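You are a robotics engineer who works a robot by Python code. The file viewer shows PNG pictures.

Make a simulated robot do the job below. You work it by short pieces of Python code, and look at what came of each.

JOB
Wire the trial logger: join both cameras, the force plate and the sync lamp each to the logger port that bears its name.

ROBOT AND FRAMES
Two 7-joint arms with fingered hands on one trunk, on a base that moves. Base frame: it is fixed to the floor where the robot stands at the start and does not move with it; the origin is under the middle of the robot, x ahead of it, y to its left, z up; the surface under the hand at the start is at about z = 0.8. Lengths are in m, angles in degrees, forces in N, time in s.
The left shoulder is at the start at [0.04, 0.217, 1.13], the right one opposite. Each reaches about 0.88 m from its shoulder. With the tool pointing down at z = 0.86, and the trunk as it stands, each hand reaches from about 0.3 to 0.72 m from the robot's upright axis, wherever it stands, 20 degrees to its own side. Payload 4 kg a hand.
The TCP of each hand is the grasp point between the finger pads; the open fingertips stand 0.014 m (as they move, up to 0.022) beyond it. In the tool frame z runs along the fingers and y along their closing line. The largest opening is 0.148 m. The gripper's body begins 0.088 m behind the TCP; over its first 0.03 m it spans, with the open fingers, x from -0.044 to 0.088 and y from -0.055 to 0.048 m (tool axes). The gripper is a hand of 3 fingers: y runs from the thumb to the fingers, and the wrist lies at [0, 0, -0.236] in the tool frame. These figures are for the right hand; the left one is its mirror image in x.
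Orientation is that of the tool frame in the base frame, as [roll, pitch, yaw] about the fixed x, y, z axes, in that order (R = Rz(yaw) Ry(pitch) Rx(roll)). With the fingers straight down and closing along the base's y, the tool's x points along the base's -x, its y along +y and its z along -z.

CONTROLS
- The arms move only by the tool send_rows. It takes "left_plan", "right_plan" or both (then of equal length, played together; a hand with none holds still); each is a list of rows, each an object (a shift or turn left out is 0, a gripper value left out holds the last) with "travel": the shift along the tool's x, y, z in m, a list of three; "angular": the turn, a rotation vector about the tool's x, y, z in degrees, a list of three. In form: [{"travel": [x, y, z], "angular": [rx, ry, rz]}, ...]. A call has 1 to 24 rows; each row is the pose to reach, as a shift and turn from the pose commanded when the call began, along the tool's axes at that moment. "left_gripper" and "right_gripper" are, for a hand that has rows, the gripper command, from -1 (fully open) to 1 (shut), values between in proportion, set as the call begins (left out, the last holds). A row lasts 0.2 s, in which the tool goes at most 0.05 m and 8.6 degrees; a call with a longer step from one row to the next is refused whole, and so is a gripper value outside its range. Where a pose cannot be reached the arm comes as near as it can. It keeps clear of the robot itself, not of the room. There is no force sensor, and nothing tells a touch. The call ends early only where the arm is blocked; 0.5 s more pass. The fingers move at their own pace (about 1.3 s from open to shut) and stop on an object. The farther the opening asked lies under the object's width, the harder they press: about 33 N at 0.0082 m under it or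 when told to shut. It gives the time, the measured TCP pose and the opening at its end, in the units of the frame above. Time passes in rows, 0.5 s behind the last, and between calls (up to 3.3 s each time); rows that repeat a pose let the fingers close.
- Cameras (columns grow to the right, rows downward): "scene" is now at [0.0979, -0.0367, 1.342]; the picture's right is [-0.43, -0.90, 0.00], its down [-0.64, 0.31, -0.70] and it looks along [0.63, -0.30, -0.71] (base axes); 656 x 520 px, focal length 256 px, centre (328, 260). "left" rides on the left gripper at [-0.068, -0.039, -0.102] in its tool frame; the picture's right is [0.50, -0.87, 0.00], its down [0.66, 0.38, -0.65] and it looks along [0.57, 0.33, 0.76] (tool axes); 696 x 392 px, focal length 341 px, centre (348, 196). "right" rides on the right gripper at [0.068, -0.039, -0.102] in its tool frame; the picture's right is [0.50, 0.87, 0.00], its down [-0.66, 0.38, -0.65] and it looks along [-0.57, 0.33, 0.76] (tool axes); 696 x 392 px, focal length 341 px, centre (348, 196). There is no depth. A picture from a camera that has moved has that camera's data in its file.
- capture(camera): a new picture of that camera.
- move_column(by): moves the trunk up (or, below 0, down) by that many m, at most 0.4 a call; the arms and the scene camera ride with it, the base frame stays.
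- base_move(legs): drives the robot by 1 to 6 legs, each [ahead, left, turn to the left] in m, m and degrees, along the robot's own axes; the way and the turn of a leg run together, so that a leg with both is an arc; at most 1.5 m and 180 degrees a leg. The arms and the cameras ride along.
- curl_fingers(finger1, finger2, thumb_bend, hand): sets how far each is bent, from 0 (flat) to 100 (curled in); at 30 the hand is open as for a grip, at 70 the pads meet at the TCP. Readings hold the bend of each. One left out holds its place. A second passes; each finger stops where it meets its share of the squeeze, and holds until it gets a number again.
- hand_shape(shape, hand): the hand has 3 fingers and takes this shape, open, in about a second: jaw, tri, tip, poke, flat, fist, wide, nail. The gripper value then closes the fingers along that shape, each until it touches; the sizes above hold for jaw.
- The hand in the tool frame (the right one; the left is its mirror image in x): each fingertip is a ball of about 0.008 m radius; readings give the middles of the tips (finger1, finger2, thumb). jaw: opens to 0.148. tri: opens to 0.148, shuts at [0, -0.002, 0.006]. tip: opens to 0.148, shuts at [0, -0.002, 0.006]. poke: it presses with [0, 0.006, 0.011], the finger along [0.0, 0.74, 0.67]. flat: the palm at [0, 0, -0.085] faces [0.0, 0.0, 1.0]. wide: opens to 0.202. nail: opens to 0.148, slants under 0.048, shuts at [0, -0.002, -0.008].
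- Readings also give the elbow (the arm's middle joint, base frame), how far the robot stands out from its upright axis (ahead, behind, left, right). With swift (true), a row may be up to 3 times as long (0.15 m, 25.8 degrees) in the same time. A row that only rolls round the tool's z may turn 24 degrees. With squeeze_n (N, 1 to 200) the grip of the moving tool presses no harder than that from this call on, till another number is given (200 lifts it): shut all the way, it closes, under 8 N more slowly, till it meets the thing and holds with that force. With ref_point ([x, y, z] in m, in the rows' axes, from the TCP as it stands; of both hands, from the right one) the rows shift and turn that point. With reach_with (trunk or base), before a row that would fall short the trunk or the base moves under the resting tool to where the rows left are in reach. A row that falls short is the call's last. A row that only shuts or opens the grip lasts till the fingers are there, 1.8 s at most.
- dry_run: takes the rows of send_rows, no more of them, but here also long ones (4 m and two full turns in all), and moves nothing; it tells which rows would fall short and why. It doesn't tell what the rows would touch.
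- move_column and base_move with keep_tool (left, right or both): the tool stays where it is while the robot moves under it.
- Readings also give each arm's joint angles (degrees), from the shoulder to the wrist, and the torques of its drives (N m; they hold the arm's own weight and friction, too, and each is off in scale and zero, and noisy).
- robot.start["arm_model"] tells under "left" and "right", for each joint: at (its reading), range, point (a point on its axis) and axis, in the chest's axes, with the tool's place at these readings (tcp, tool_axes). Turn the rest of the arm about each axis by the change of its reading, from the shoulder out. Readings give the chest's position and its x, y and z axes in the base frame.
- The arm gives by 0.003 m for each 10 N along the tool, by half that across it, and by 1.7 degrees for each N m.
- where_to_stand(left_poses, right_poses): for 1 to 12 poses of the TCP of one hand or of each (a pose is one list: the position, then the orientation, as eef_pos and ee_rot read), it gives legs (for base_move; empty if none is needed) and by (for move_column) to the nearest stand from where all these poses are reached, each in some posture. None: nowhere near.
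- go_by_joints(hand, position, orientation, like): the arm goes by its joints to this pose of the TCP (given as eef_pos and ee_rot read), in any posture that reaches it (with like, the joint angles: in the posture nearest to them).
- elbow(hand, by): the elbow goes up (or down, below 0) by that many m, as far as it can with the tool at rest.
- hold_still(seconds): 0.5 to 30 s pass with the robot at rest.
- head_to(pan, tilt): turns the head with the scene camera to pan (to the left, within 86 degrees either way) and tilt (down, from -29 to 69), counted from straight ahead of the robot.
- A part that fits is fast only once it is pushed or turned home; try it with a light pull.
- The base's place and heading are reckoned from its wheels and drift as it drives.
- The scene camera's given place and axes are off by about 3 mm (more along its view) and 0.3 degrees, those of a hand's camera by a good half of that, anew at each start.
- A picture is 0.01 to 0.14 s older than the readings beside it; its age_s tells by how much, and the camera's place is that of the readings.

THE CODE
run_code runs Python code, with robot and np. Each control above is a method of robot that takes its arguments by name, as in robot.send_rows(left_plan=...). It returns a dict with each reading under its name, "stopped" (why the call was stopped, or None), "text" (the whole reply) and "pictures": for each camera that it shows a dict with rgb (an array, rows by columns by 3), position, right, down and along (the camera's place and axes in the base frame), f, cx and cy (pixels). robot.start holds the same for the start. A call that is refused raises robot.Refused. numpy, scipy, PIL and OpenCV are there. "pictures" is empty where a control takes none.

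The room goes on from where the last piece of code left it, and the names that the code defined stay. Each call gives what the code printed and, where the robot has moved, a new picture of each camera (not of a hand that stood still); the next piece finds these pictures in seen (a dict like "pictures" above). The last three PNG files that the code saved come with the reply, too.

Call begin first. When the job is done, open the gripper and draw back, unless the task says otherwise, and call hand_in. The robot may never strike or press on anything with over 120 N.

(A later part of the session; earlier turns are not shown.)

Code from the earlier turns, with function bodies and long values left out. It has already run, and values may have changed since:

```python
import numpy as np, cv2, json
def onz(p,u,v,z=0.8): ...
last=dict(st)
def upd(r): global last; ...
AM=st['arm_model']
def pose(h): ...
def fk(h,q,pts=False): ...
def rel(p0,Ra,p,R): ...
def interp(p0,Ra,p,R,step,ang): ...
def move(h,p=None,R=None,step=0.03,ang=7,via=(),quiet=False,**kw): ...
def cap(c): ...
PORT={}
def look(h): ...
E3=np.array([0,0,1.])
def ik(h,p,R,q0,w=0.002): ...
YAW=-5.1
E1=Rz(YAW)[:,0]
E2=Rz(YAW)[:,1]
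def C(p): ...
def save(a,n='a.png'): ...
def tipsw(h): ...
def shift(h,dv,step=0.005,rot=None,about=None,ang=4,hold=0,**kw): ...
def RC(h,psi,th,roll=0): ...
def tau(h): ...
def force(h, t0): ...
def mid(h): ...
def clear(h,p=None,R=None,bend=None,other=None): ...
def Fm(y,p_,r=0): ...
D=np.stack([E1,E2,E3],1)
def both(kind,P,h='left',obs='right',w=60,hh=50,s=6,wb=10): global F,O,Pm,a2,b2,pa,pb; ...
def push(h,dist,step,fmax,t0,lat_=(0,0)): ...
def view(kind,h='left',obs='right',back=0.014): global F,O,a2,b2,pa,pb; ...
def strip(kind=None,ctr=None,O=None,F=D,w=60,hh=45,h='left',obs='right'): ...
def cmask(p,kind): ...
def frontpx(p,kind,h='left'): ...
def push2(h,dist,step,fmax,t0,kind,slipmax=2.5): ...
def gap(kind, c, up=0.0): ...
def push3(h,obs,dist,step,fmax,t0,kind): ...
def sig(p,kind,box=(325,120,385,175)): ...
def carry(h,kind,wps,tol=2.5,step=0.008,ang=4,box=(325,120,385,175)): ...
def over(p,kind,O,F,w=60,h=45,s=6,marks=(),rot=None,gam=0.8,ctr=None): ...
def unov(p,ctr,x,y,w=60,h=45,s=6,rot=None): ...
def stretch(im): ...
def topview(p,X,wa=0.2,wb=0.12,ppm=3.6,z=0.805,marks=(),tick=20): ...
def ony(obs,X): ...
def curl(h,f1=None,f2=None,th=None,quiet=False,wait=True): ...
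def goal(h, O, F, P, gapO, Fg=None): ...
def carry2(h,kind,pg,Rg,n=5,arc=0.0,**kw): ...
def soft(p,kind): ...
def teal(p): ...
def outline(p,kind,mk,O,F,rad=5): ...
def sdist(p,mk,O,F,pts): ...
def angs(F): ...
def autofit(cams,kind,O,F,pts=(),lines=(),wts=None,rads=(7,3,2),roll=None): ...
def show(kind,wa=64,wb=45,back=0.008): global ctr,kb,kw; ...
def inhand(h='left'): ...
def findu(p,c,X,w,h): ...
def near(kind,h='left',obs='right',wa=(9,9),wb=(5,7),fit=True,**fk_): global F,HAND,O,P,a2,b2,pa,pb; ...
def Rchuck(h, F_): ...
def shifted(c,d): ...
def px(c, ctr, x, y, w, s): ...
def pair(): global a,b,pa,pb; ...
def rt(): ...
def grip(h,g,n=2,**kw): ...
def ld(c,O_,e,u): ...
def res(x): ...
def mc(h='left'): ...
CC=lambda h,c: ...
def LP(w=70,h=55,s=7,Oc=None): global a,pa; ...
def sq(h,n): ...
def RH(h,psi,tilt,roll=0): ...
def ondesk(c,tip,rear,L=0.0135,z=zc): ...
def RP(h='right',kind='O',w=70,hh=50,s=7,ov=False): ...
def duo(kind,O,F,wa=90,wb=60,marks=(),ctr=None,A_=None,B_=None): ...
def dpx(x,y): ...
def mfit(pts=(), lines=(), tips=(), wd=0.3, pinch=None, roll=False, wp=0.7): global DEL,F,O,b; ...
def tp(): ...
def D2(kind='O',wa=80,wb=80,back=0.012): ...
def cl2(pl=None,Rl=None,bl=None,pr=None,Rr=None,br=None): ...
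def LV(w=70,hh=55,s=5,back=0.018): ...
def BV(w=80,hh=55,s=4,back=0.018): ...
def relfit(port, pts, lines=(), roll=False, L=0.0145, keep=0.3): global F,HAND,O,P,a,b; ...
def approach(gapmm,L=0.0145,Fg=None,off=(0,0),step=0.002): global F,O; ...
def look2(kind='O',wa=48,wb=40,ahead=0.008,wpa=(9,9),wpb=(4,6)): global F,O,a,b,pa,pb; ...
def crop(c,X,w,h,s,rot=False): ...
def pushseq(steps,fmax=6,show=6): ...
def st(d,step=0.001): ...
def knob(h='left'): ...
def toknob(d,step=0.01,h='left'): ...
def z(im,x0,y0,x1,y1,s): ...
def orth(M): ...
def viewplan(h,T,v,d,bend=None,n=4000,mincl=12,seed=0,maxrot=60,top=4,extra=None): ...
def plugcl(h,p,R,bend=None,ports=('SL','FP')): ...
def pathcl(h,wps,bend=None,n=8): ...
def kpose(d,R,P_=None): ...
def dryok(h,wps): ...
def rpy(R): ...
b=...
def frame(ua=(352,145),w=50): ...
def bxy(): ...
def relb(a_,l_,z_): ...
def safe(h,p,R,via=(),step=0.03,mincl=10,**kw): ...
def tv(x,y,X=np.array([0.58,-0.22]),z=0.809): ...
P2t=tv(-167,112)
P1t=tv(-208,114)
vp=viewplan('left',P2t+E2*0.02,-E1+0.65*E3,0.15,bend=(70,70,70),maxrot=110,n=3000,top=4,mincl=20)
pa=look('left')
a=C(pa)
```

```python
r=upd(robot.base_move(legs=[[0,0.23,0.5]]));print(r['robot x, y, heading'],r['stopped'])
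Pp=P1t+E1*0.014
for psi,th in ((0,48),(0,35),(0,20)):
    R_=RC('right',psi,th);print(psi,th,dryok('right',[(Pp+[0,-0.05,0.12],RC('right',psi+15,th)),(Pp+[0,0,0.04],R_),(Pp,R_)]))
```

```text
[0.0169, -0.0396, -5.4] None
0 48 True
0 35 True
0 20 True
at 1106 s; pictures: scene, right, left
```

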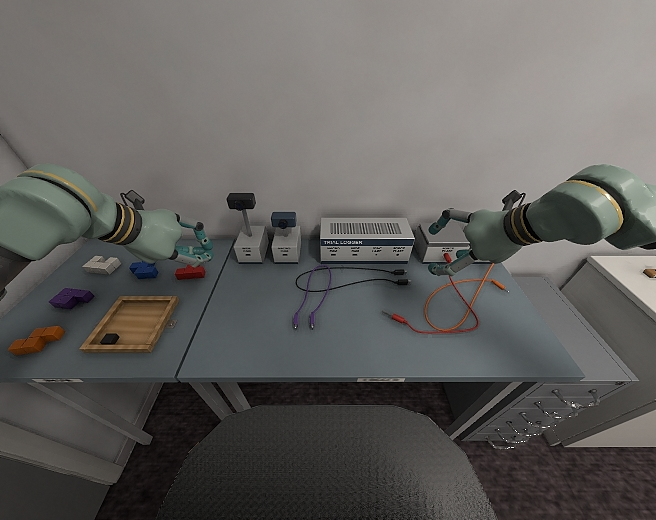

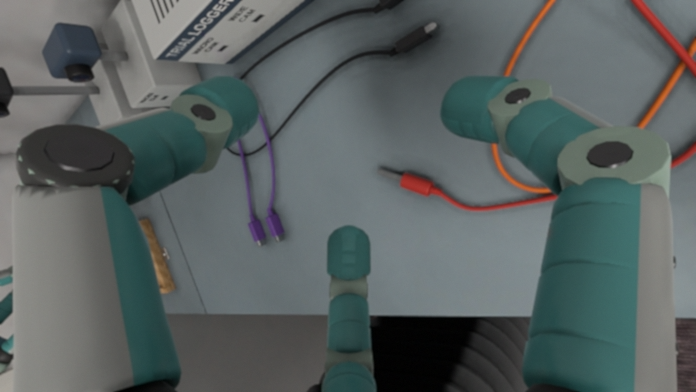

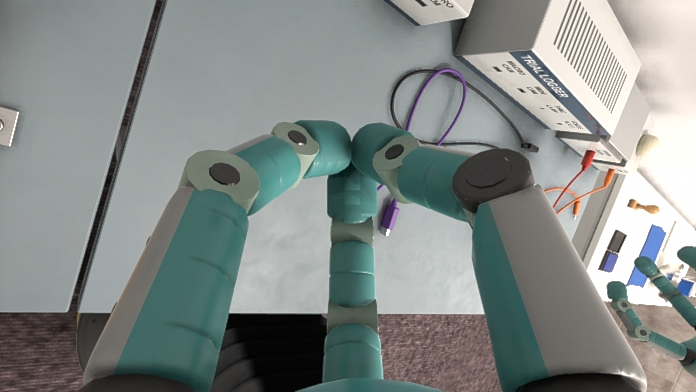

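```python
def pinchpose(h,X,R,b=69.5):
    r_=np.interp(b,[60,63,65,66,67,68,69,70],[26.5,21,17.3,15.3,13.4,11.6,10,8])*1e-3
    return np.array(X)-R@np.array([0,0.5*r_,0.006])
def chuckpose(X,R): return np.array(X)-R@np.array([0,0,0.006])
for th in (35,48,58):
  Fp=Fm(180,0,-90);Rr=RC('right',0,th)
  for yh in (-90,-70):
    Fh=Fm(yh,0,0);Oh=relb(0.52,0.0,0.89);Rr2=Fh@Fp.T@Rr
    pr=pinchpose('right',Oh-Fh[:,0]*0.004,Rr2,67.5);Rl=RH('left',yh,10);pl=chuckpose(Oh-Fh[:,0]*0.022,Rl)
    print(th,yh,[cl2(pl,Rl,bl,pr,Rr2,(67.5,67.5,tb)) for tb in (30,45) for bl in ((67,67,68),(62,62,62))],clear('right',pr,Rr2,(67,67,40))['desk'])
    pk=pinchpose('right',Pp,Rr)
    print('   reach',dryok('right',[(pk+[0,0,0.04],Rr),(pk,Rr),(pk+[0,0,0.06],Rr),(pr,Rr2)]),dryok('left',[(pl-Fh[:,0]*0.05+[0,0,0.05],Rl),(pl,Rl)]))
```

```text
35 -90 [(np.float64(-2.4), 35, 11), (np.float64(-2.8), 14, 35), (np.float64(-7.5), 17, 35), (np.float64(-4.3), 17, 34)] 33
right hand would fall short: row 4 (row 4: the arm would meet the robot's body; short by 0.054 m and 81.0 degrees; another posture of the arm reaches the last pose; with reach_with the robot looks for a place from which the rows are in reach)
right fingertips at the last pose, as now bent (base frame): [[0.543, -0.097, 0.929], [0.543, -0.096, 0.851], [0.509, -0.038, 0.89]]
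left hand would fall short: row 2 (row 2: joint 6, 7 at its end (1 is at the shoulder); short by 0.013 m and 0.0 degrees; another posture of the arm reaches the last pose; with reach_with the robot looks for a place from which the rows are in reach)
left fingertips at the last pose, as now bent (base frame): [[0.543, -0.065, 0.886], [0.527, -0.064, 0.886], [0.535, -0.067, 0.899]]
   reach False False
35 -70 [(np.float64(-2.4), 35, 11), (np.float64(-2.8), 14, 35), (np.float64(-7.5), 17, 35), (np.float64(-4.3), 17, 34)] 33
right hand would fall short: row 4 (row 4: the arm would meet the robot's body; short by 0.063 m and 99.0 degrees; another posture of the arm reaches the last pose; with reach_with the robot looks for a place from which the rows are in reach)
right fingertips at the last pose, as now bent (base frame): [[0.546, -0.093, 0.929], [0.545, -0.093, 0.851], [0.494, -0.049, 0.89]]
   reach False True
48 -90 [(np.float64(-2.2), 35, 11), (np.float64(-2.1), 35, 11), (np.float64(-2.2), 35, 11), (np.float64(-2.1), 35, 11)] 33
right hand would fall short: row 4 (row 4: the arm would meet the robot's body; short by 0.071 m and 103.0 degrees; another posture of the arm reaches the last pose; with reach_with the robot looks for a place from which the rows are in reach)
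right fingertips at the last pose, as now bent (base frame): [[0.546, -0.095, 0.929], [0.545, -0.094, 0.851], [0.5, -0.045, 0.89]]
left hand would fall short: row 2 (row 2: joint 6, 7 at its end (1 is at the shoulder); short by 0.013 m and 0.0 degrees; another posture of the arm reaches the last pose; with reach_with the robot looks for a place from which the rows are in reach)
left fingertips at the last pose, as now bent (base frame): [[0.543, -0.065, 0.886], [0.527, -0.064, 0.886], [0.535, -0.067, 0.899]]
   reach False False
48 -70 [(np.float64(-2.2), 35, 11), (np.float64(-2.1), 35, 11), (np.float64(-2.2), 35, 11), (np.float64(-2.1), 35, 11)] 33
right hand would fall short: row 4 (row 4: joint 2, 5 at its end (1 is at the shoulder); short by 0.076 m and 117.0 degrees; another posture of the arm reaches the last pose; with reach_with the robot looks for a place from which the rows are in reach)
right fingertips at the last pose, as now bent (base frame): [[0.548, -0.09, 0.929], [0.547, -0.09, 0.851], [0.488, -0.059, 0.89]]
   reach False True
58 -90 [(np.float64(-2.1), 35, 11), (np.float64(-2.1), 35, 11), (np.float64(-2.1), 35, 11), (np.float64(-2.1), 35, 11)] 33
right hand would fall short: row 1, 2, 3, 4 (row 1: joint 5 at its end (1 is at the shoulder); short by 0.223 m and 22.0 degrees; another posture of the arm reaches the last pose; with reach_with the robot looks for a place from which the rows are in reach)
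right fingertips at the last pose, as now bent (base frame): [[0.548, -0.092, 0.929], [0.547, -0.092, 0.851], [0.494, -0.051, 0.89]]
left hand would fall short: row 2 (row 2: joint 6, 7 at its end (1 is at the shoulder); short by 0.013 m and 0.0 degrees; another posture of the arm reaches the last pose; with reach_with the robot looks for a place from which the rows are in reach)
left fingertips at the last pose, as now bent (base frame): [[0.543, -0.065, 0.886], [0.527, -0.064, 0.886], [0.535, -0.067, 0.899]]
   reach False False
58 -70 [(np.float64(-2.1), 35, 11), (np.float64(-2.1), 35, 11), (np.float64(-2.1), 35, 11), (np.float64(-2.1), 35, 11)] 33
right hand would fall short: row 1, 2, 3, 4 (row 1: joint 5 at its end (1 is at the shoulder); short by 0.223 m and 22.0 degrees; another posture of the arm reaches the last pose; with reach_with the robot looks for a place from which the rows are in reach)
right fingertips at the last pose, as now bent (base frame): [[0.549, -0.087, 0.929], [0.548, -0.087, 0.851], [0.484, -0.067, 0.89]]
   reach False True
at 1106 s; pictures: scene
```

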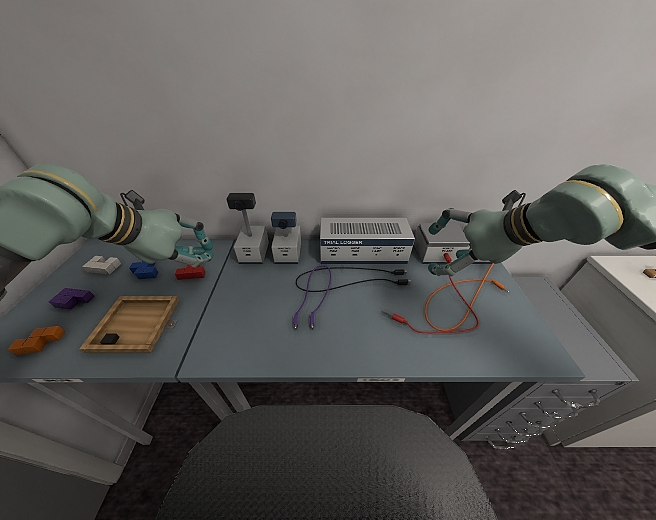

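```python
print(AM['right']['range'],AM['left']['range'])
def dq(h,wps):
    p0,Ra=pose(h)
    t=robot.dry_run(**{h+'_plan':[rel(p0,Ra,np.array(p,float),R) for p,R in wps]})['text']
    return 'ok' if 'every row is in reach' in t else t.split('\n')[0][27:135]
th=48;Fp=Fm(180,0,-90);Rr=RC('right',0,th);pk=pinchpose('right',Pp,Rr)
for yh in (-110,-90,-70):
  for (ah,la,zz) in ((0.52,0.0,0.89),(0.58,0.0,0.89),(0.58,-0.05,0.92),(0.58,0.05,0.92)):
    Fh=Fm(yh,0,0);Oh=relb(ah,la,zz);Rr2=Fh@Fp.T@Rr;Rr1=Fm(yh,0,-90)@Fp.T@Rr
    pr=pinchpose('right',Oh-Fh[:,0]*0.004,Rr2,67.5);Rl=RH('left',yh,10);pl=chuckpose(Oh-Fh[:,0]*0.022,Rl)
    print(yh,ah,la,zz,'R',dq('right',[(pk+[0,0,0.04],Rr),(pk,Rr),(pk+[0,0,0.06],Rr),(pr,Rr1),(pr,Rr2)]),'| L',dq('left',[(pl-Fh[:,0]*0.05+[0,0,0.05],Rl),(pl,Rl)]))
```

```text
[[-66.0, 170.0], [-23.0, 147.0], [-147.0, 147.0], [2.0, 144.0], [-164.0, 164.0], [-164.0, 164.0], [-172.0, 172.0]] [[-66.0, 170.0], [-23.0, 147.0], [-147.0, 147.0], [2.0, 144.0], [-164.0, 164.0], [-164.0, 164.0], [-172.0, 172.0]]
-110 0.52 0.0 0.89 R : row 4, 5 (row 4: joint 5 at its end (1 is at the shoulder); short by 0.063 m and 54.0 degrees; another pos | L  row 1, 2 (row 1: joint 6, 7 at its end (1 is at the shoulder); short by 0.017 m and 8.0 degrees; another po
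-110 0.58 0.0 0.89 R : row 4, 5 (row 4: joint 5 at its end (1 is at the shoulder); short by 0.092 m and 53.0 degrees; another pos | L  row 1, 2 (row 1: joint 6, 7 at its end (1 is at the shoulder); short by 0.043 m and 18.0 degrees; the last 
-110 0.58 -0.05 0.92 R : row 4, 5 (row 4: joint 5 at its end (1 is at the shoulder); short by 0.122 m and 54.0 degrees; another pos | L  row 1, 2 (row 1: joint 6, 7 at its end (1 is at the shoulder); short by 0.04 m and 14.0 degrees; another po
-110 0.58 0.05 0.92 R : row 4, 5 (row 4: joint 5 at its end (1 is at the shoulder); short by 0.074 m and 48.0 degrees; another pos | L  row 1, 2 (row 1: joint 6, 7 at its end (1 is at the shoulder); short by 0.03 m and 16.0 degrees; the last p
-90 0.52 0.0 0.89 R : row 4, 5 (row 4: joint 5 at its end (1 is at the shoulder); short by 0.066 m and 74.0 degrees; another pos | L  row 2 (row 2: joint 6, 7 at its end (1 is at the shoulder); short by 0.013 m and 0.0 degrees; another postu
-90 0.58 0.0 0.89 R : row 4 (row 4: joint 3, 5 at its end (1 is at the shoulder); short by 0.096 m and 72.0 degrees; another pos | L  row 1, 2 (row 1: joint 6, 7 at its end (1 is at the shoulder); short by 0.007 m and 3.0 degrees; another po
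-90 0.58 -0.05 0.92 R : row 4, 5 (row 4: joint 5 at its end (1 is at the shoulder); short by 0.132 m and 74.0 degrees; another pos | L  row 2 (row 2: joint 6, 7 at its end (1 is at the shoulder); short by 0.065 m and 0.0 degrees; another postu
-90 0.58 0.05 0.92 R : row 4 (row 4: joint 5 at its end (1 is at the shoulder); short by 0.077 m and 65.0 degrees; another postur | L  row 2 (row 2: joint 6, 7 at its end (1 is at the shoulder); short by 0.052 m and 0.0 degrees; another postu
-70 0.52 0.0 0.89 R : row 4, 5 (row 4: joint 5 at its end (1 is at the shoulder); short by 0.072 m and 93.0 degrees; another pos | L ok
-70 0.58 0.0 0.89 R : row 4, 5 (row 4: the arm would meet the robot's body; short by 0.103 m and 93.0 degrees; another posture o | L ok
-70 0.58 -0.05 0.92 R : row 4, 5 (row 4: joint 5 at its end (1 is at the shoulder); short by 0.139 m and 94.0 degrees; another pos | L ok
-70 0.58 0.05 0.92 R : row 4 (row 4: joint 5 at its end (1 is at the shoulder); short by 0.084 m and 88.0 degrees; another postur | L  row 2 (row 2: the arm would meet the robot's body; short by 0.015 m and 0.0 degrees; another posture of the
at 1106 s; pictures: scene
```

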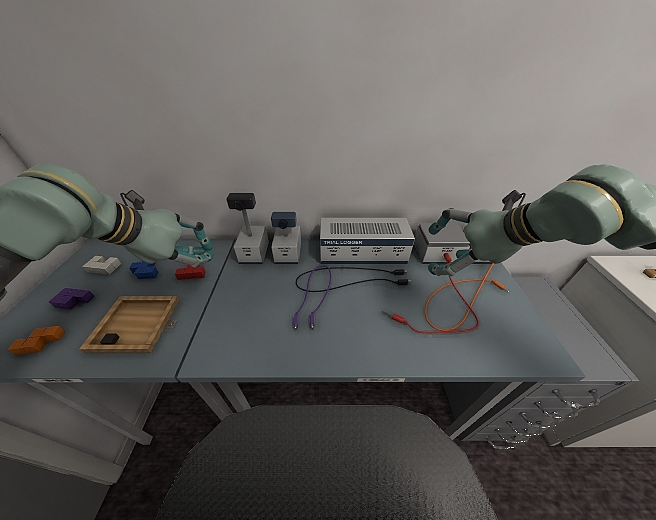

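```python
def postures(h,p,R,n=30,seed=1):
    rng=np.random.default_rng(seed);rg=np.array(AM[h]['range']);out=[]
    for k in range(n):
        q,e,m=ik(h,np.array(p),R,rg[:,0]+rng.random(7)*(rg[:,1]-rg[:,0]))
        if e<0.01 and all(np.abs(q-o[0]).max()>25 for o in out): out.append((q,m,fk(h,q,True)[2][3]))
    return out
def follow(h,q,p0,Ra,wps):
    mm=999;ez=9;ee=0
    for p,R in wps:
        for pp,RR in interp(p0,Ra,np.array(p),R,0.04,15):
            q,e,m=ik(h,pp,RR,q);mm=min(mm,m);ee=max(ee,e);ez=min(ez,fk(h,q,True)[2][3][2])
        p0,Ra=np.array(p),R
    return q,round(ee,3),round(mm),round(ez,3)
yh=-70;Fh=Fm(yh,0,0);Oh=relb(0.55,0.0,0.89);Rr2=Fh@Fp.T@Rr;Rr1=Fm(yh,0,-90)@Fp.T@Rr
pr=pinchpose('right',Oh-Fh[:,0]*0.004,Rr2,67.5)
print('handover postures');
for q,m,el in postures('right',pr,Rr2): print(np.round(q),round(m),np.round(el,3))
print('pick postures')
for q,m,el in postures('right',pk,Rr):
    f1=follow('right',q,pk,Rr,[(pk+[0,0,0.06],Rr),(pr,Rr1),(pr,Rr2)]);f2=follow('right',q,pk,Rr,[(pk+[0,0,0.06],Rr),(pr,Rr2)])
    print(np.round(q),round(m),np.round(el,3),'\n   ',np.round(f1[0]),f1[1:],'\n   ',np.round(f2[0]),f2[1:])
```

```text
handover postures
[ 63.  41. -94.  97.  38.  23. 105.] 47 [ 0.279 -0.496  0.989]
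[  69.   40. -104.   97. -114.  -29.  -73.] 43 [ 0.295 -0.494  1.016]
[  21.  -12.   14.   97. -142.  103.  172.] 0 [ 0.199 -0.205  0.802]
[  27.   25.  -33.   97.  -87.   43. -164.] 8 [ 0.2   -0.415  0.839]
[ 23.  18. -22.  97. 110. -55.  44.] 41 [ 0.191 -0.376  0.816]
pick postures
[ 100.  -15. -131.  111. -164.   96.  114.] 0 [ 0.392 -0.174  1.171] 
    [  27.   25.  -33.   97.  -87.   43. -164.] (np.float64(0.189), 0, np.float64(0.839)) 
    [  69.   40. -104.   97. -114.  -29.  -73.] (np.float64(2.556), 0, np.float64(0.924))
[  73.   -0. -103.  111.   72. -130.  -22.] 23 [ 0.386 -0.258  1.013] 
    [  27.   25.  -33.   97.  -87.   43. -164.] (np.float64(0.003), 8, np.float64(0.839)) 
    [  69.   40. -104.   97. -114.  -29.  -73.] (np.float64(0.001), 20, np.float64(0.867))
[  30.   -7.  -60.  111.   31. -135.  -76.] 16 [ 0.236 -0.207  0.824] 
    [  27.   25.  -33.   97.  -87.   43. -164.] (np.float64(0.003), 8, np.float64(0.83)) 
    [  69.   40. -104.   97. -114.  -29.  -73.] (np.float64(0.0), 9, np.float64(0.83))
[ 36.  -4. -67. 111. 113. 140.   8.] 19 [ 0.266 -0.228  0.842] 
    [  27.  -23.    8.  123.  164.  133. -172.] (np.float64(1.566), 0, np.float64(0.818)) 
    [ 63.  41. -94.  97.  38.  23. 105.] (np.float64(0.0), 8, np.float64(0.818))
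at 1106 s; pictures: none, as the robot has not moved
```

```python
def jsim(h,p,R,like):
    q0=np.array(last[h+'_joint angles']);q1,e,m=ik(h,np.array(p),R,np.array(like,float));c={};ez=9
    for t in np.linspace(0,1,21):
        p_,R_,J_=fk(h,q0+(q1-q0)*t,True);ez=min(ez,J_[3][2])
        for k,v in clear(h,p_,R_).items(): c[k]=min(c.get(k,999),v)
    print('target q',np.round(q1),round(e,3),'min clear',c,'elbow z',round(ez,3));return q1,c
ph=relb(0.52,-0.15,1.03);Rh=RC('right',20,40)
q1,c=jsim('right',ph,Rh,[73,0,-103,111,72,-130,-22])
if min(c.values())>50:
    r=upd(robot.go_by_joints(hand='right',position=list(ph),orientation=rpy(Rh),like=list(q1)));print(r['right_joint angles'],r['right_elbow'])
    for yh in (-80,-70,-60):
      for (ah,la,zz) in ((0.52,0.0,0.89),(0.58,0.0,0.89)):
        Fh=Fm(yh,0,0);Oh=relb(ah,la,zz);Rr2=Fh@Fp.T@Rr;Rr1=Fm(yh,0,-90)@Fp.T@Rr
        pr=pinchpose('right',Oh-Fh[:,0]*0.004,Rr2,67.5)
        print(yh,ah,'A',dq('right',[(pk+[0,0,0.04],Rr),(pk,Rr),(pk+[0,0,0.06],Rr),(pr,Rr1),(pr,Rr2)]),'B',dq('right',[(pk+[0,0,0.04],Rr),(pk,Rr),(pk+[0,0,0.08],Rr),(pr,Rr2)]))
```

```text
target q [ 96.  48. -80. 127.  96. -94. -90.] 0.0 min clear {'desk': 172, 'L1': 177, 'other': 284, 'MChead': 313} elbow z 1.159
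[98.8, 48.0, -81.9, 128.1, 96.5, -93.6, -89.4] [0.2744, -0.5347, 1.1703]
-80 0.52 A ok B ok
-80 0.58 A ok B ok
-70 0.52 A ok B ok
-70 0.58 A ok B ok
-60 0.52 A ok B ok
-60 0.58 A : row 5 (row 5: joint 7 at its end (1 is at the shoulder); short by 0.0 m and 6.0 degrees; another posture o B ok
at 1112 s; pictures: scene, right
```

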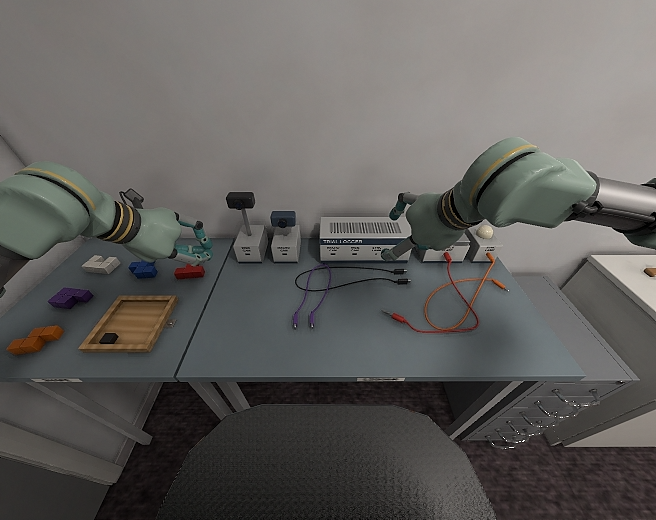

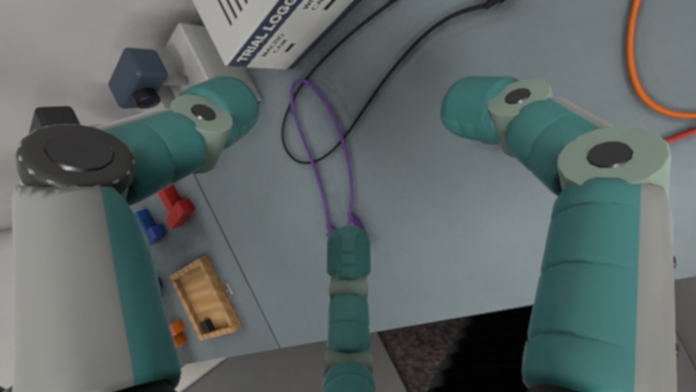

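```python
curl('right',64,64,42);curl('left',45,45,45)
safe('right',pk+[0,0,0.045],Rr,via=[(pk+[0,-0.03,0.12],RC('right',10,45))])
Rlo=RC('left',-75,45);plo=Pp-Rlo[:,2]*0.105+[0,0,0.01]
safe('left',plo,Rlo,via=[(plo+[0,0.05,0.08],Rlo)])
pair();print(last['right_elbow'],last['left_elbow'],clear('left'))
O=Pp-E1*0.005;F=Fm(180,0,-90);D2('U',wa=60,wb=60)
```

```text
bend [58.0, 59.0, 43.0] tips [[26.0, 14.7, 7.5], [-22.8, 13.9, 6.8], [0.1, -59.8, 6.4]]
bend [45.0, 45.0, 45.0] tips [[-47.1, 27.3, 6.6], [47.3, 26.6, 5.6], [-0.6, -54.0, 5.9]]
right at [ 0.4964 -0.0024  0.8602] err mm [-1.   1.4 -1.2] deg [-0.2  0.  -0.2] q [88.2, -4.0, -109.7, 114.6, 82.5, -124.1, -13.5]
left at [0.4832 0.0706 0.892 ] err mm [-2.9  1.4 -1.2] deg [-0.2  0.1  0.3] q [32.3, 38.7, -16.6, 119.6, 117.4, -109.5, -170.2]
[0.4049, -0.239, 1.1068] [0.2774, 0.3777, 0.8936] {'desk': 55, 'WChead': 163, 'other': 11}
at 1124 s; pictures: scene, right, left, a.png
```

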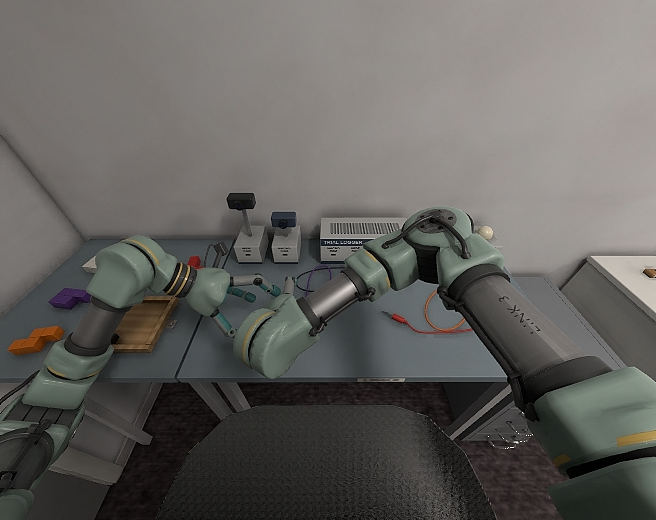

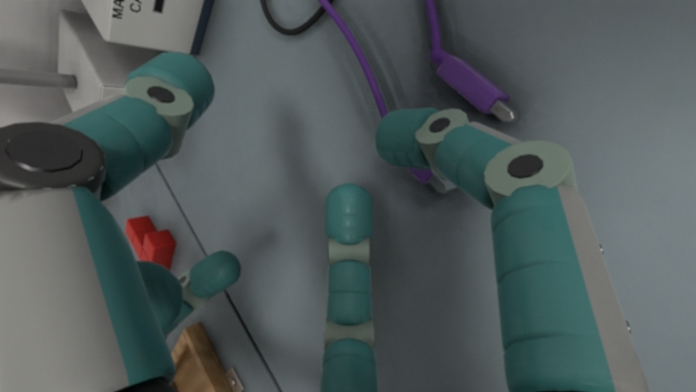

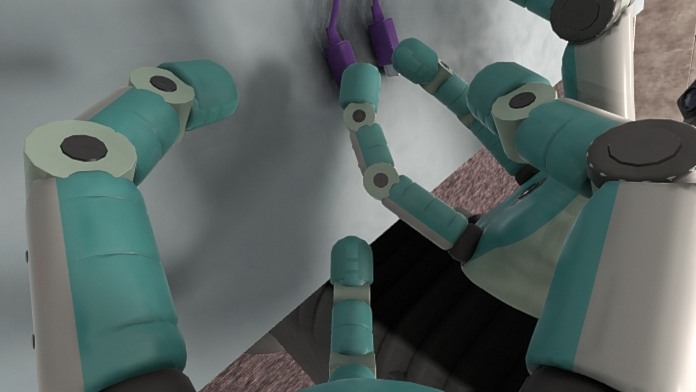

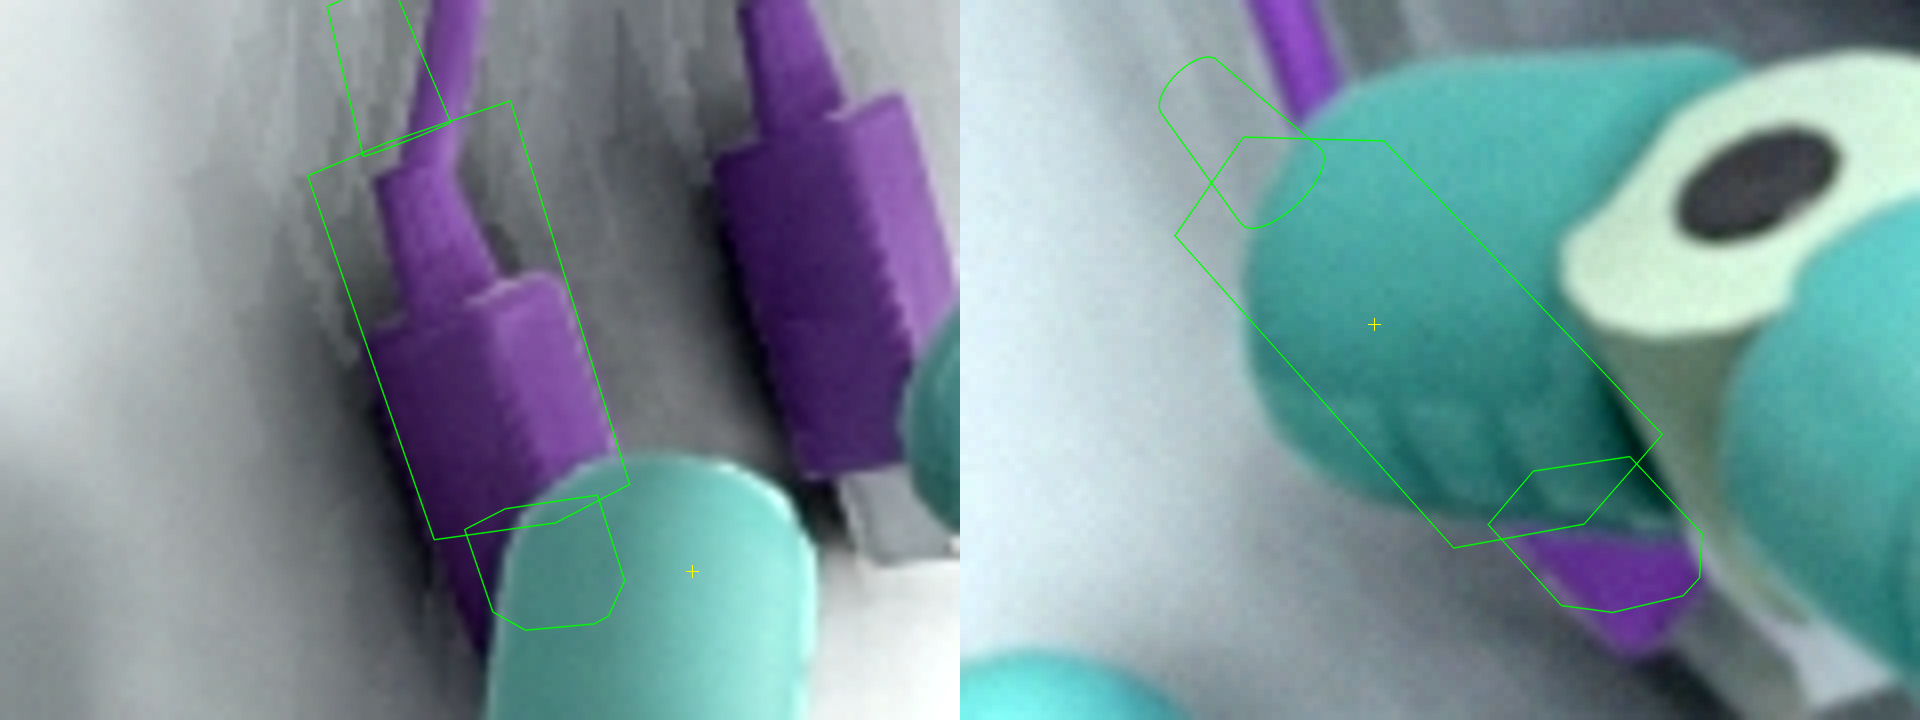

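```python
O=O-E1*0.011;pk=pinchpose('right',O-F[:,0]*0.005+[0,0,0.001],Rr)
safe('right',pk-Rr[:,2]*0.025+E1*0.004+[0,0,0.004],Rr,step=0.008,mincl=5)
pair();D2('U',wa=60,wb=60)
```

```text
right at [ 0.4732 -0.002   0.8413] err mm [ 1.2 -0.5  3.2] deg [ 0.3 -0.   0.3] q [86.9, -5.5, -112.9, 117.3, 82.4, -126.3, -7.3]
at 1126 s; pictures: scene, right, a.png
```

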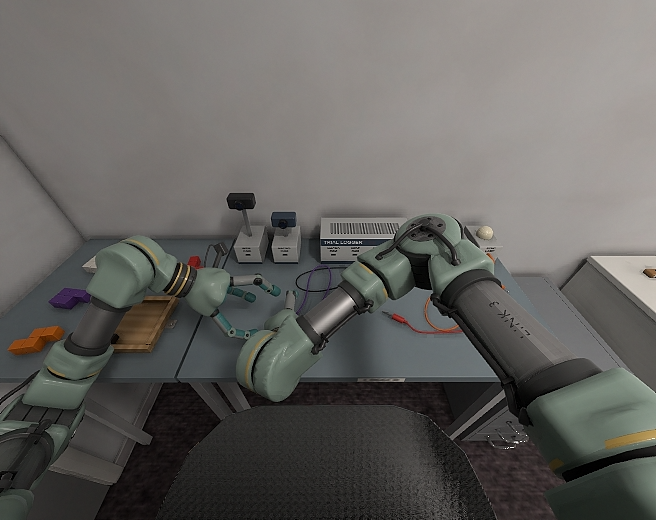

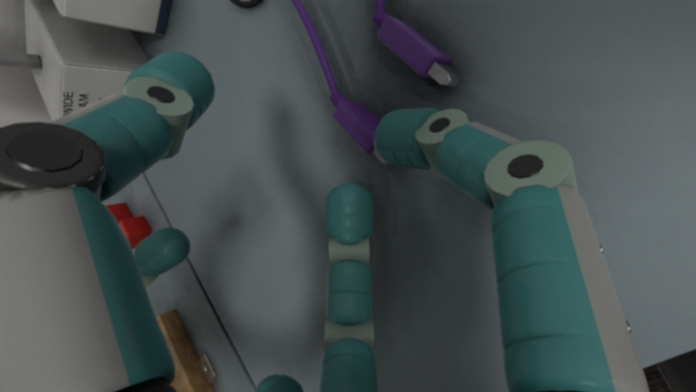

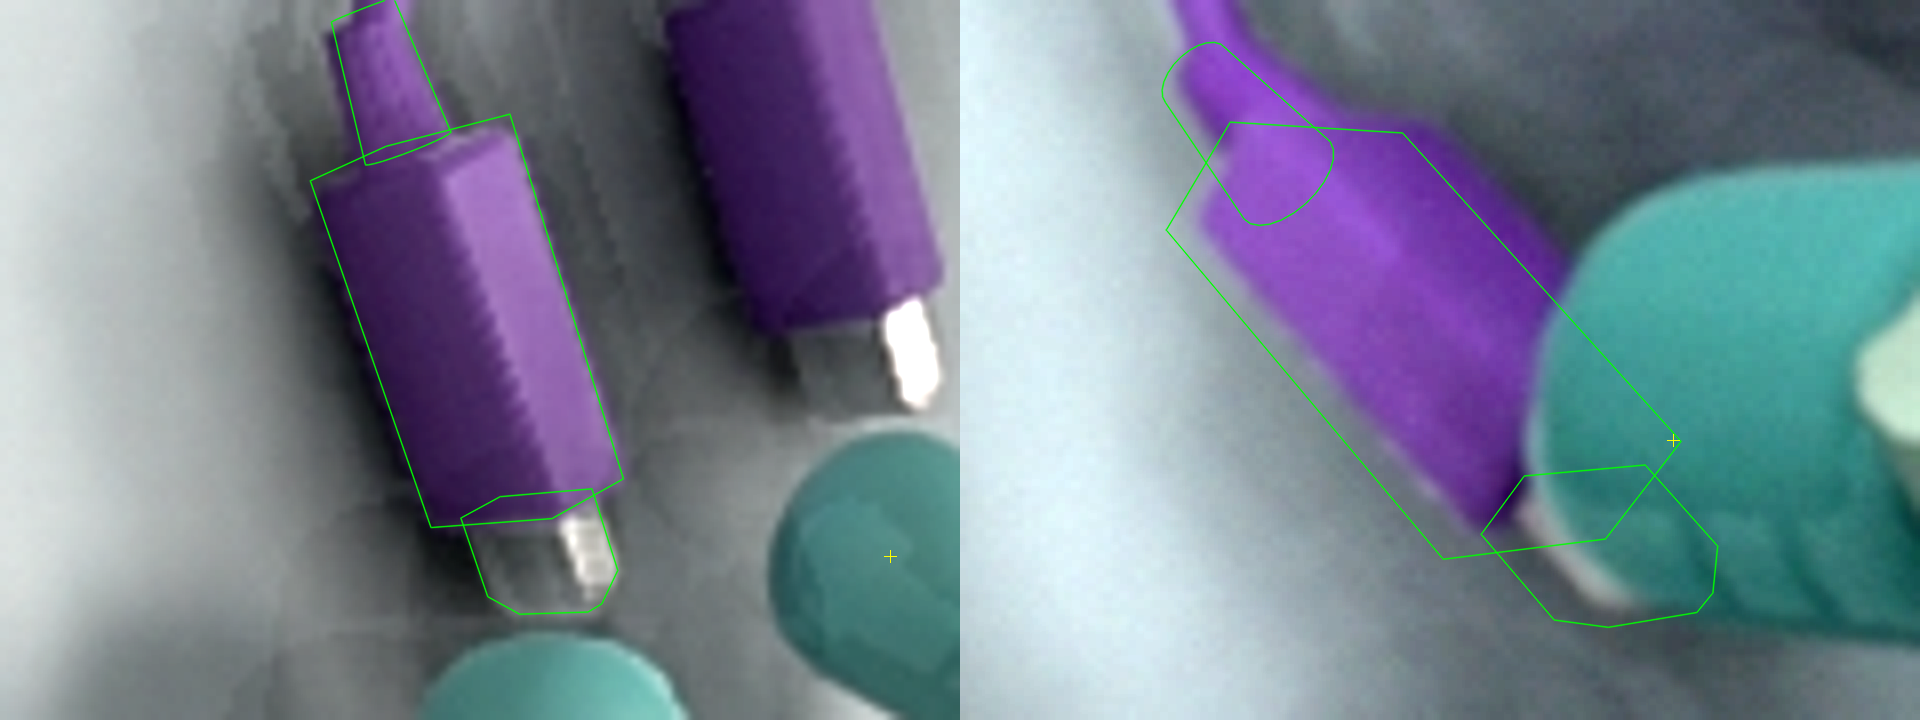

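```python
c1=onz(b,*dpx(1198,218)[1],0.817);c2=onz(b,*dpx(1487,537)[1],0.817)
e=(c2-c1);print(np.linalg.norm(e),np.degrees(np.arctan2(e[1],e[0]))-YAW)
Ob=c2-E2*0.004-E3*0.008;print('own-camera front centre rel left estimate',(Ob-O)@D*1e3)
Rr=RC('right',0,48);pk=pinchpose('right',Ob+E1*0.005+[0,0,0.001],Rr,68)
curl('right',65,65,42)
move('right',pk+[0,0,0.006],Rr,via=[(pk+[0,0,0.02],Rr)],step=0.005)
pair();print('tips rel front',np.round((tipsw('right')-Ob)@D*1e3,1));D2('U',wa=60,wb=60)
```

```text
0.0278578704683352 181.81999796253044
own-camera front centre rel left estimate [-1.4226 -3.0881 -0.    ]
bend [65.0, 65.0, 43.0] tips [[14.7, 8.9, 6.3], [-14.7, 8.4, 6.2], [-0.1, -61.0, 6.3]]
right at [ 0.4862 -0.0063  0.8243] err mm [ 0.5 -0.4 -0. ] deg [-0.2  0.  -0. ] q [84.7, -4.5, -113.5, 114.1, 78.5, -123.6, -11.5]
tips rel front [[  3.7 -15.2   4.6]
 [  4.   14.2   5. ]
 [ 50.5  -0.3  56.5]]
at 1130 s; pictures: scene, right, a.png
```

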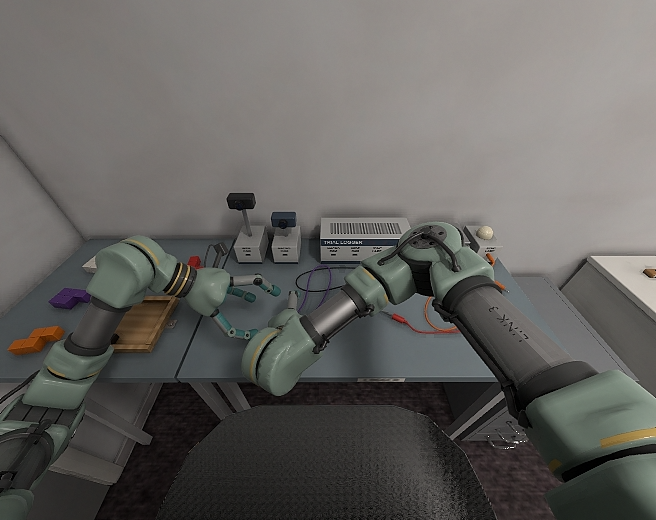

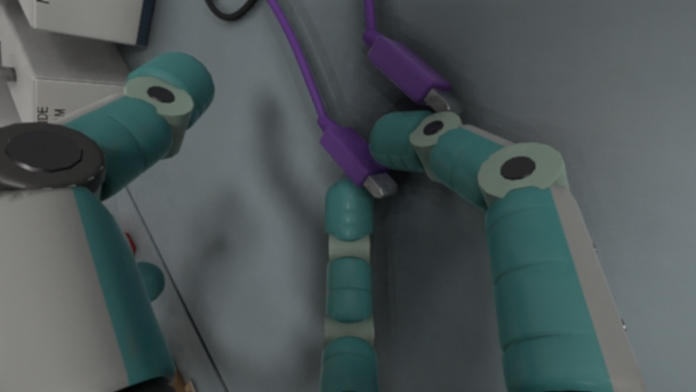

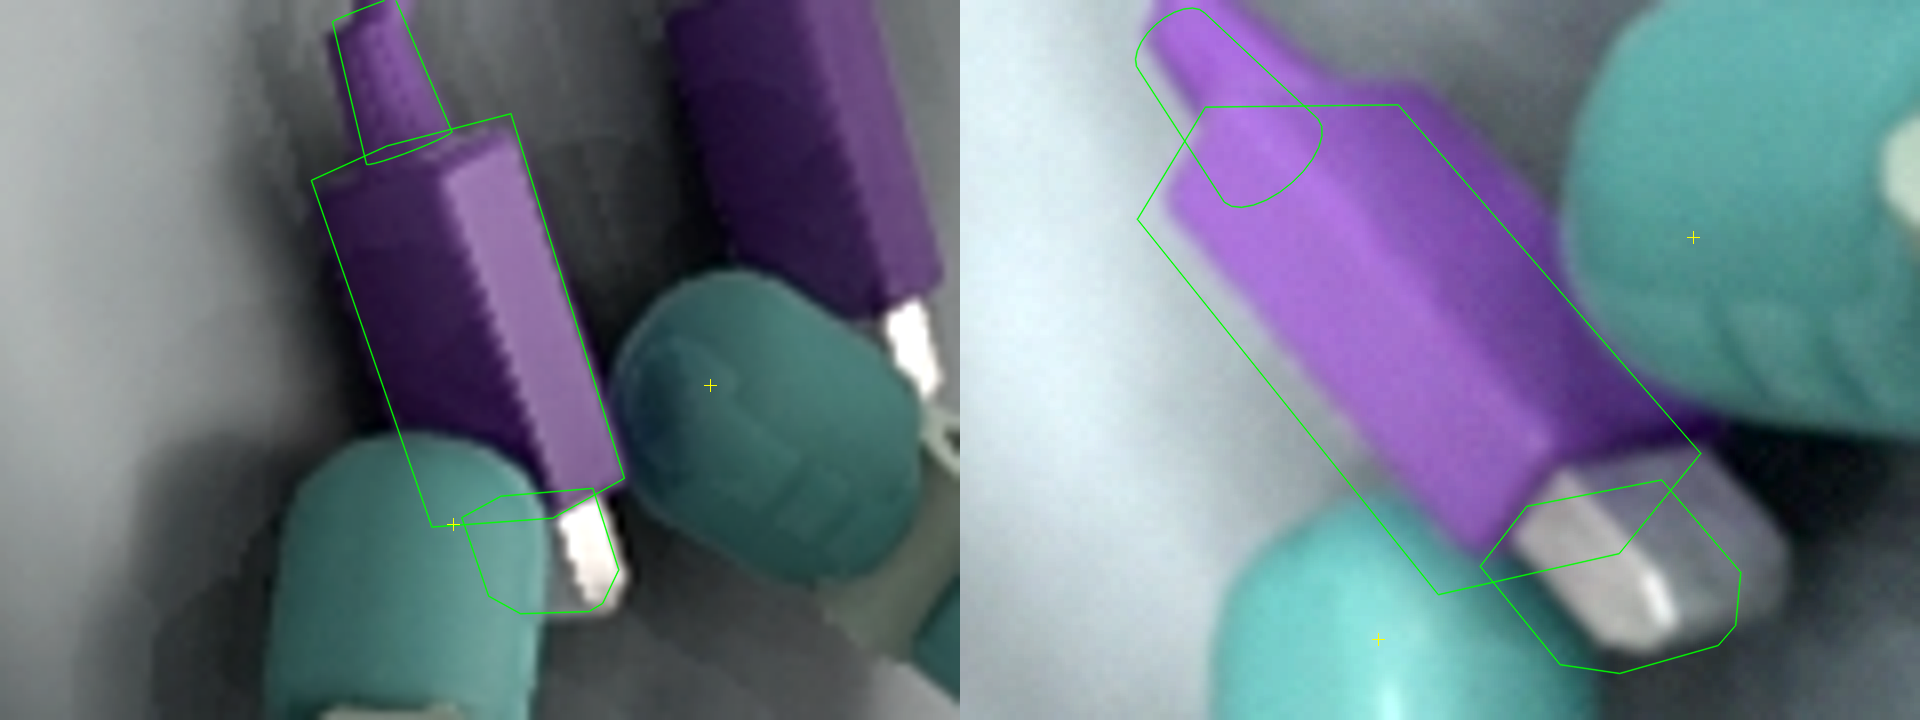

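```python
t0=tau('right');shift('right',[0,0,-0.0032],step=0.001);print(force('right',t0),np.round((tipsw('right')-Ob)@D*1e3,1))
sq('right',18)
def fr2(wa=45,wb=45,s=5,X=None):
    X=O-F[:,0]*0.012 if X is None else X
    l=dict(a);l['rgb']=cap('left')['rgb'];r=dict(b);r['rgb']=cap('right')['rgb']
    return np.vstack([crop(l,X,wa,36,s),np.clip(crop(r,X,wb,36,s)*1.3,0,255).astype(np.uint8)])
ims=[]
for v in (67,68.5,70):
    curl('right',v,v);ims.append(fr2())
save(np.hstack(ims))
```

```text
[ 0.3878 -0.3475 -0.2573] [[  4.1 -16.2   0.3]
 [  4.4  13.2   0.7]
 [ 50.9  -1.2  52.2]]
bend [67.0, 67.0, 43.0] tips [[12.0, 6.3, 6.1], [-12.0, 7.2, 6.3], [0.3, -58.7, 5.9]]
bend [68.0, 68.0, 43.0] tips [[10.4, 4.6, 5.0], [-9.7, 6.0, 5.8], [0.3, -58.7, 5.9]]
bend [68.0, 68.0, 43.0] tips [[9.8, 3.2, 7.7], [-10.0, 5.7, 6.6], [0.3, -58.7, 5.9]]
at 1138 s; pictures: scene, right, a.png
```

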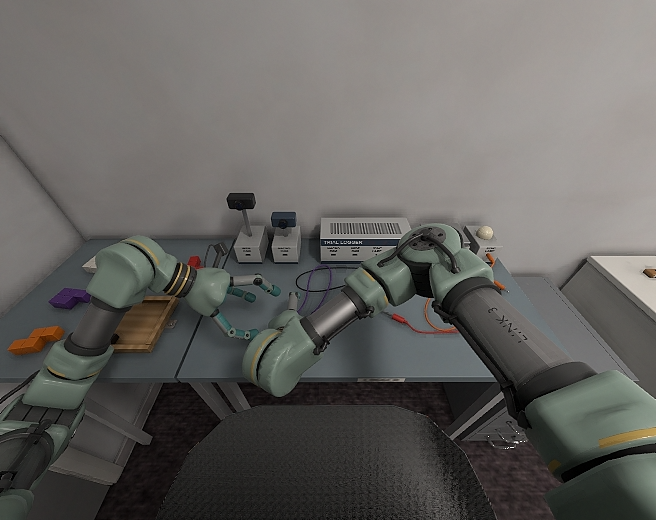

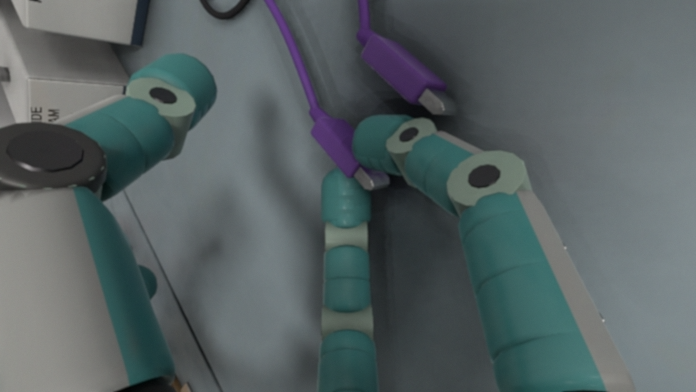

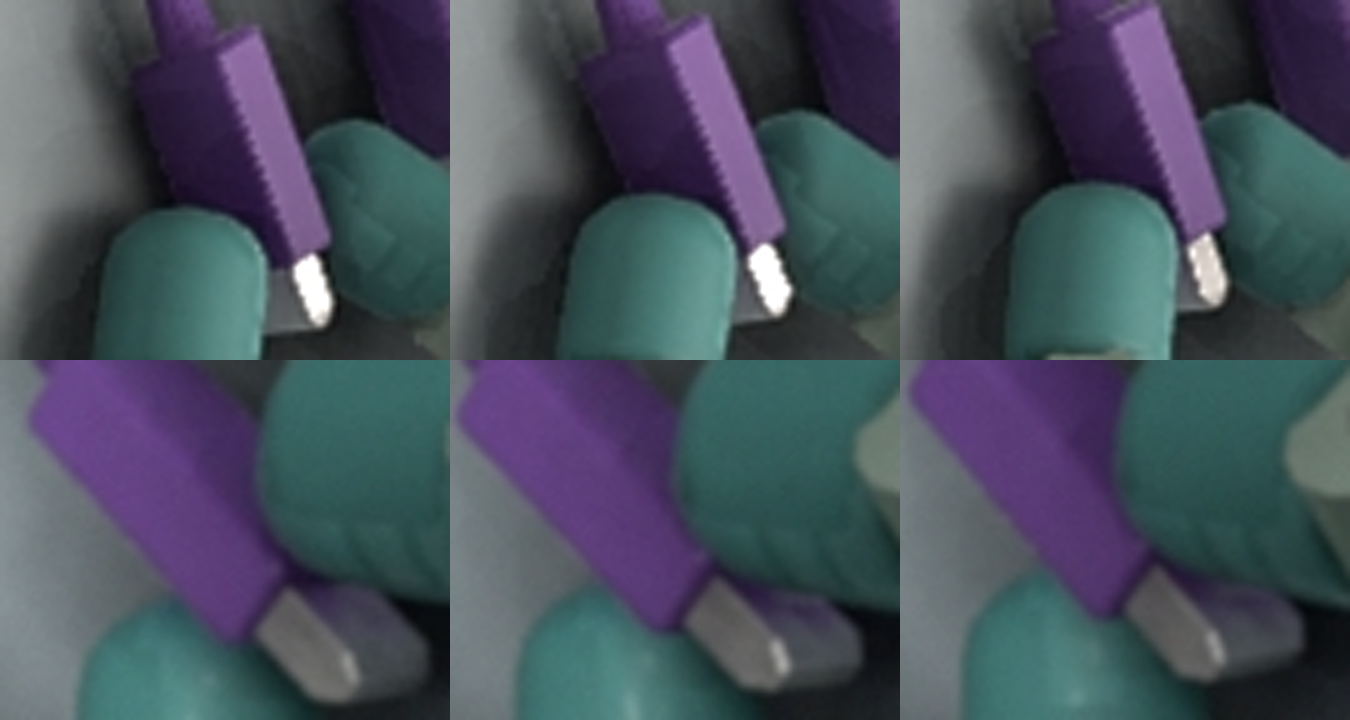

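```python
ims=[]
for k in range(3):
    shift('right',[0,0,0.009],step=0.003);ims.append(fr2(X=O-F[:,0]*0.012+E3*0.009*(k+1)) if False else np.clip(cv2.resize(cap('right')['rgb'][70:220,270:420],None,fx=3,fy=3,interpolation=cv2.INTER_CUBIC)*1.3,0,255).astype(np.uint8))
upd(robot.hold_still(seconds=3));ims.append(np.clip(cv2.resize(cap('right')['rgb'][70:220,270:420],None,fx=3,fy=3,interpolation=cv2.INTER_CUBIC)*1.3,0,255).astype(np.uint8))
save(np.hstack(ims),'b.png');save(cap('left')['rgb'],'l.png');print(last['right_fingertips'])
```

```text
[[0.0087, 0.0044, 0.0075], [-0.01, 0.0057, 0.0066], [0.0003, -0.0587, 0.0059]]
at 1145 s; pictures: scene, right, b.png, l.png
```

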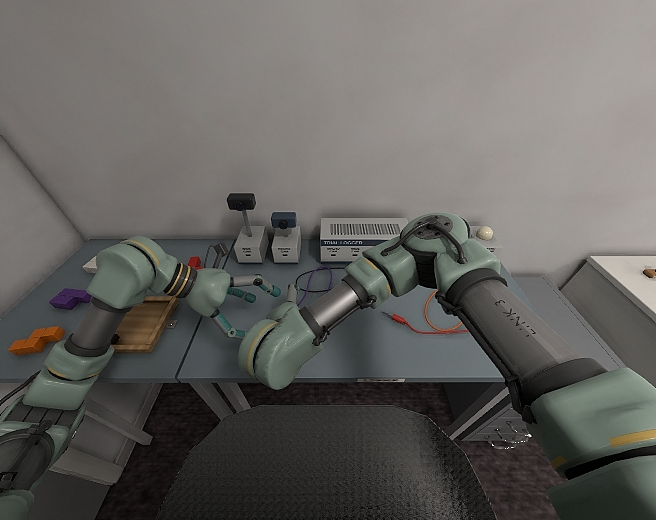

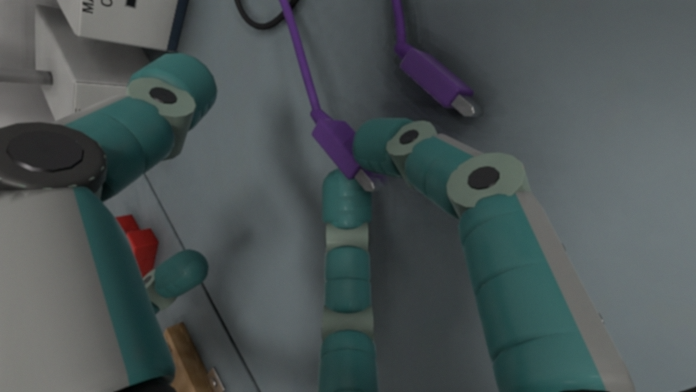

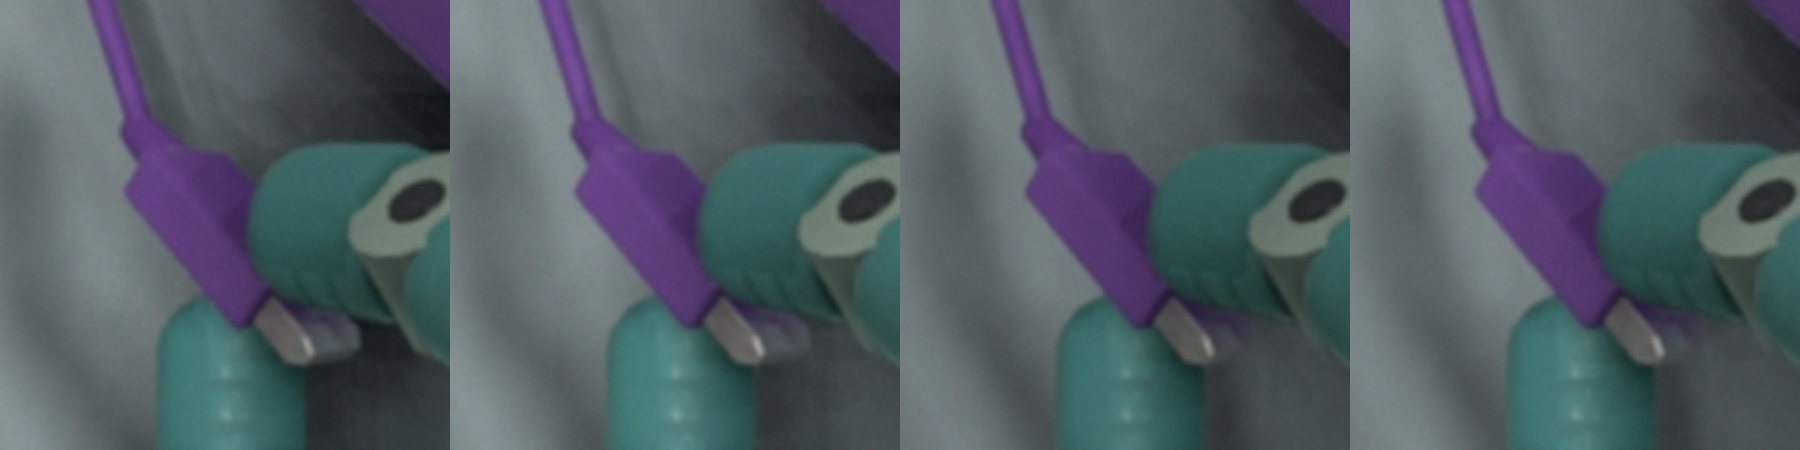

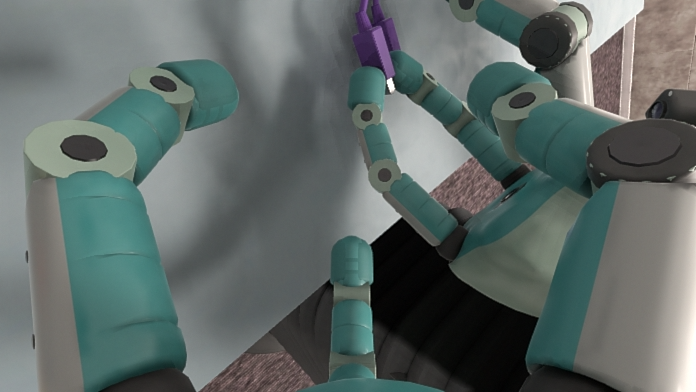

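```python
yh=-70;Fh=Fm(yh,0,0);Oh=relb(0.55,0.0,0.89)
Rl=RH('left',yh,10);pl=chuckpose(Oh-Fh[:,0]*0.022,Rl)
print(safe('left',pl-Fh[:,0]*0.11+[0,0,0.06],Rl,via=[(pose('left')[0]+[0,0.07,0.08],RC('left',-60,50))]),last['left_elbow'])
p_,R_=pose('right');Fp=Fm(180,0,-90);Op=mid('right')+Fp[:,0]*0.0045
HR=(R_.T@(Op-p_),R_.T@Fp)   # plug in right tool frame
def handfor(H,O_,F_): R=F_@H[1].T;return O_-R@H[0],R
w=[(p_+[0,0,0.03],R_),handfor(HR,Oh+[-0.02,0,0],Fm(-125,0,-75)),handfor(HR,Oh,Fh)]
print(pathcl('right',w),dq('right',w))
```

```text
left at [0.5308 0.0448 0.9526] err mm [1.5 0.1 1.6] deg [ 0.2 -0.  -0.6] q [29.0, 0.3, 25.6, 110.1, 129.6, -138.4, -172.9]
True [0.2773, 0.1703, 0.8203]
{'desk': 32, 'MC': 171, 'other': 20, 'L1': 125} ok
at 1148 s; pictures: scene, left
```

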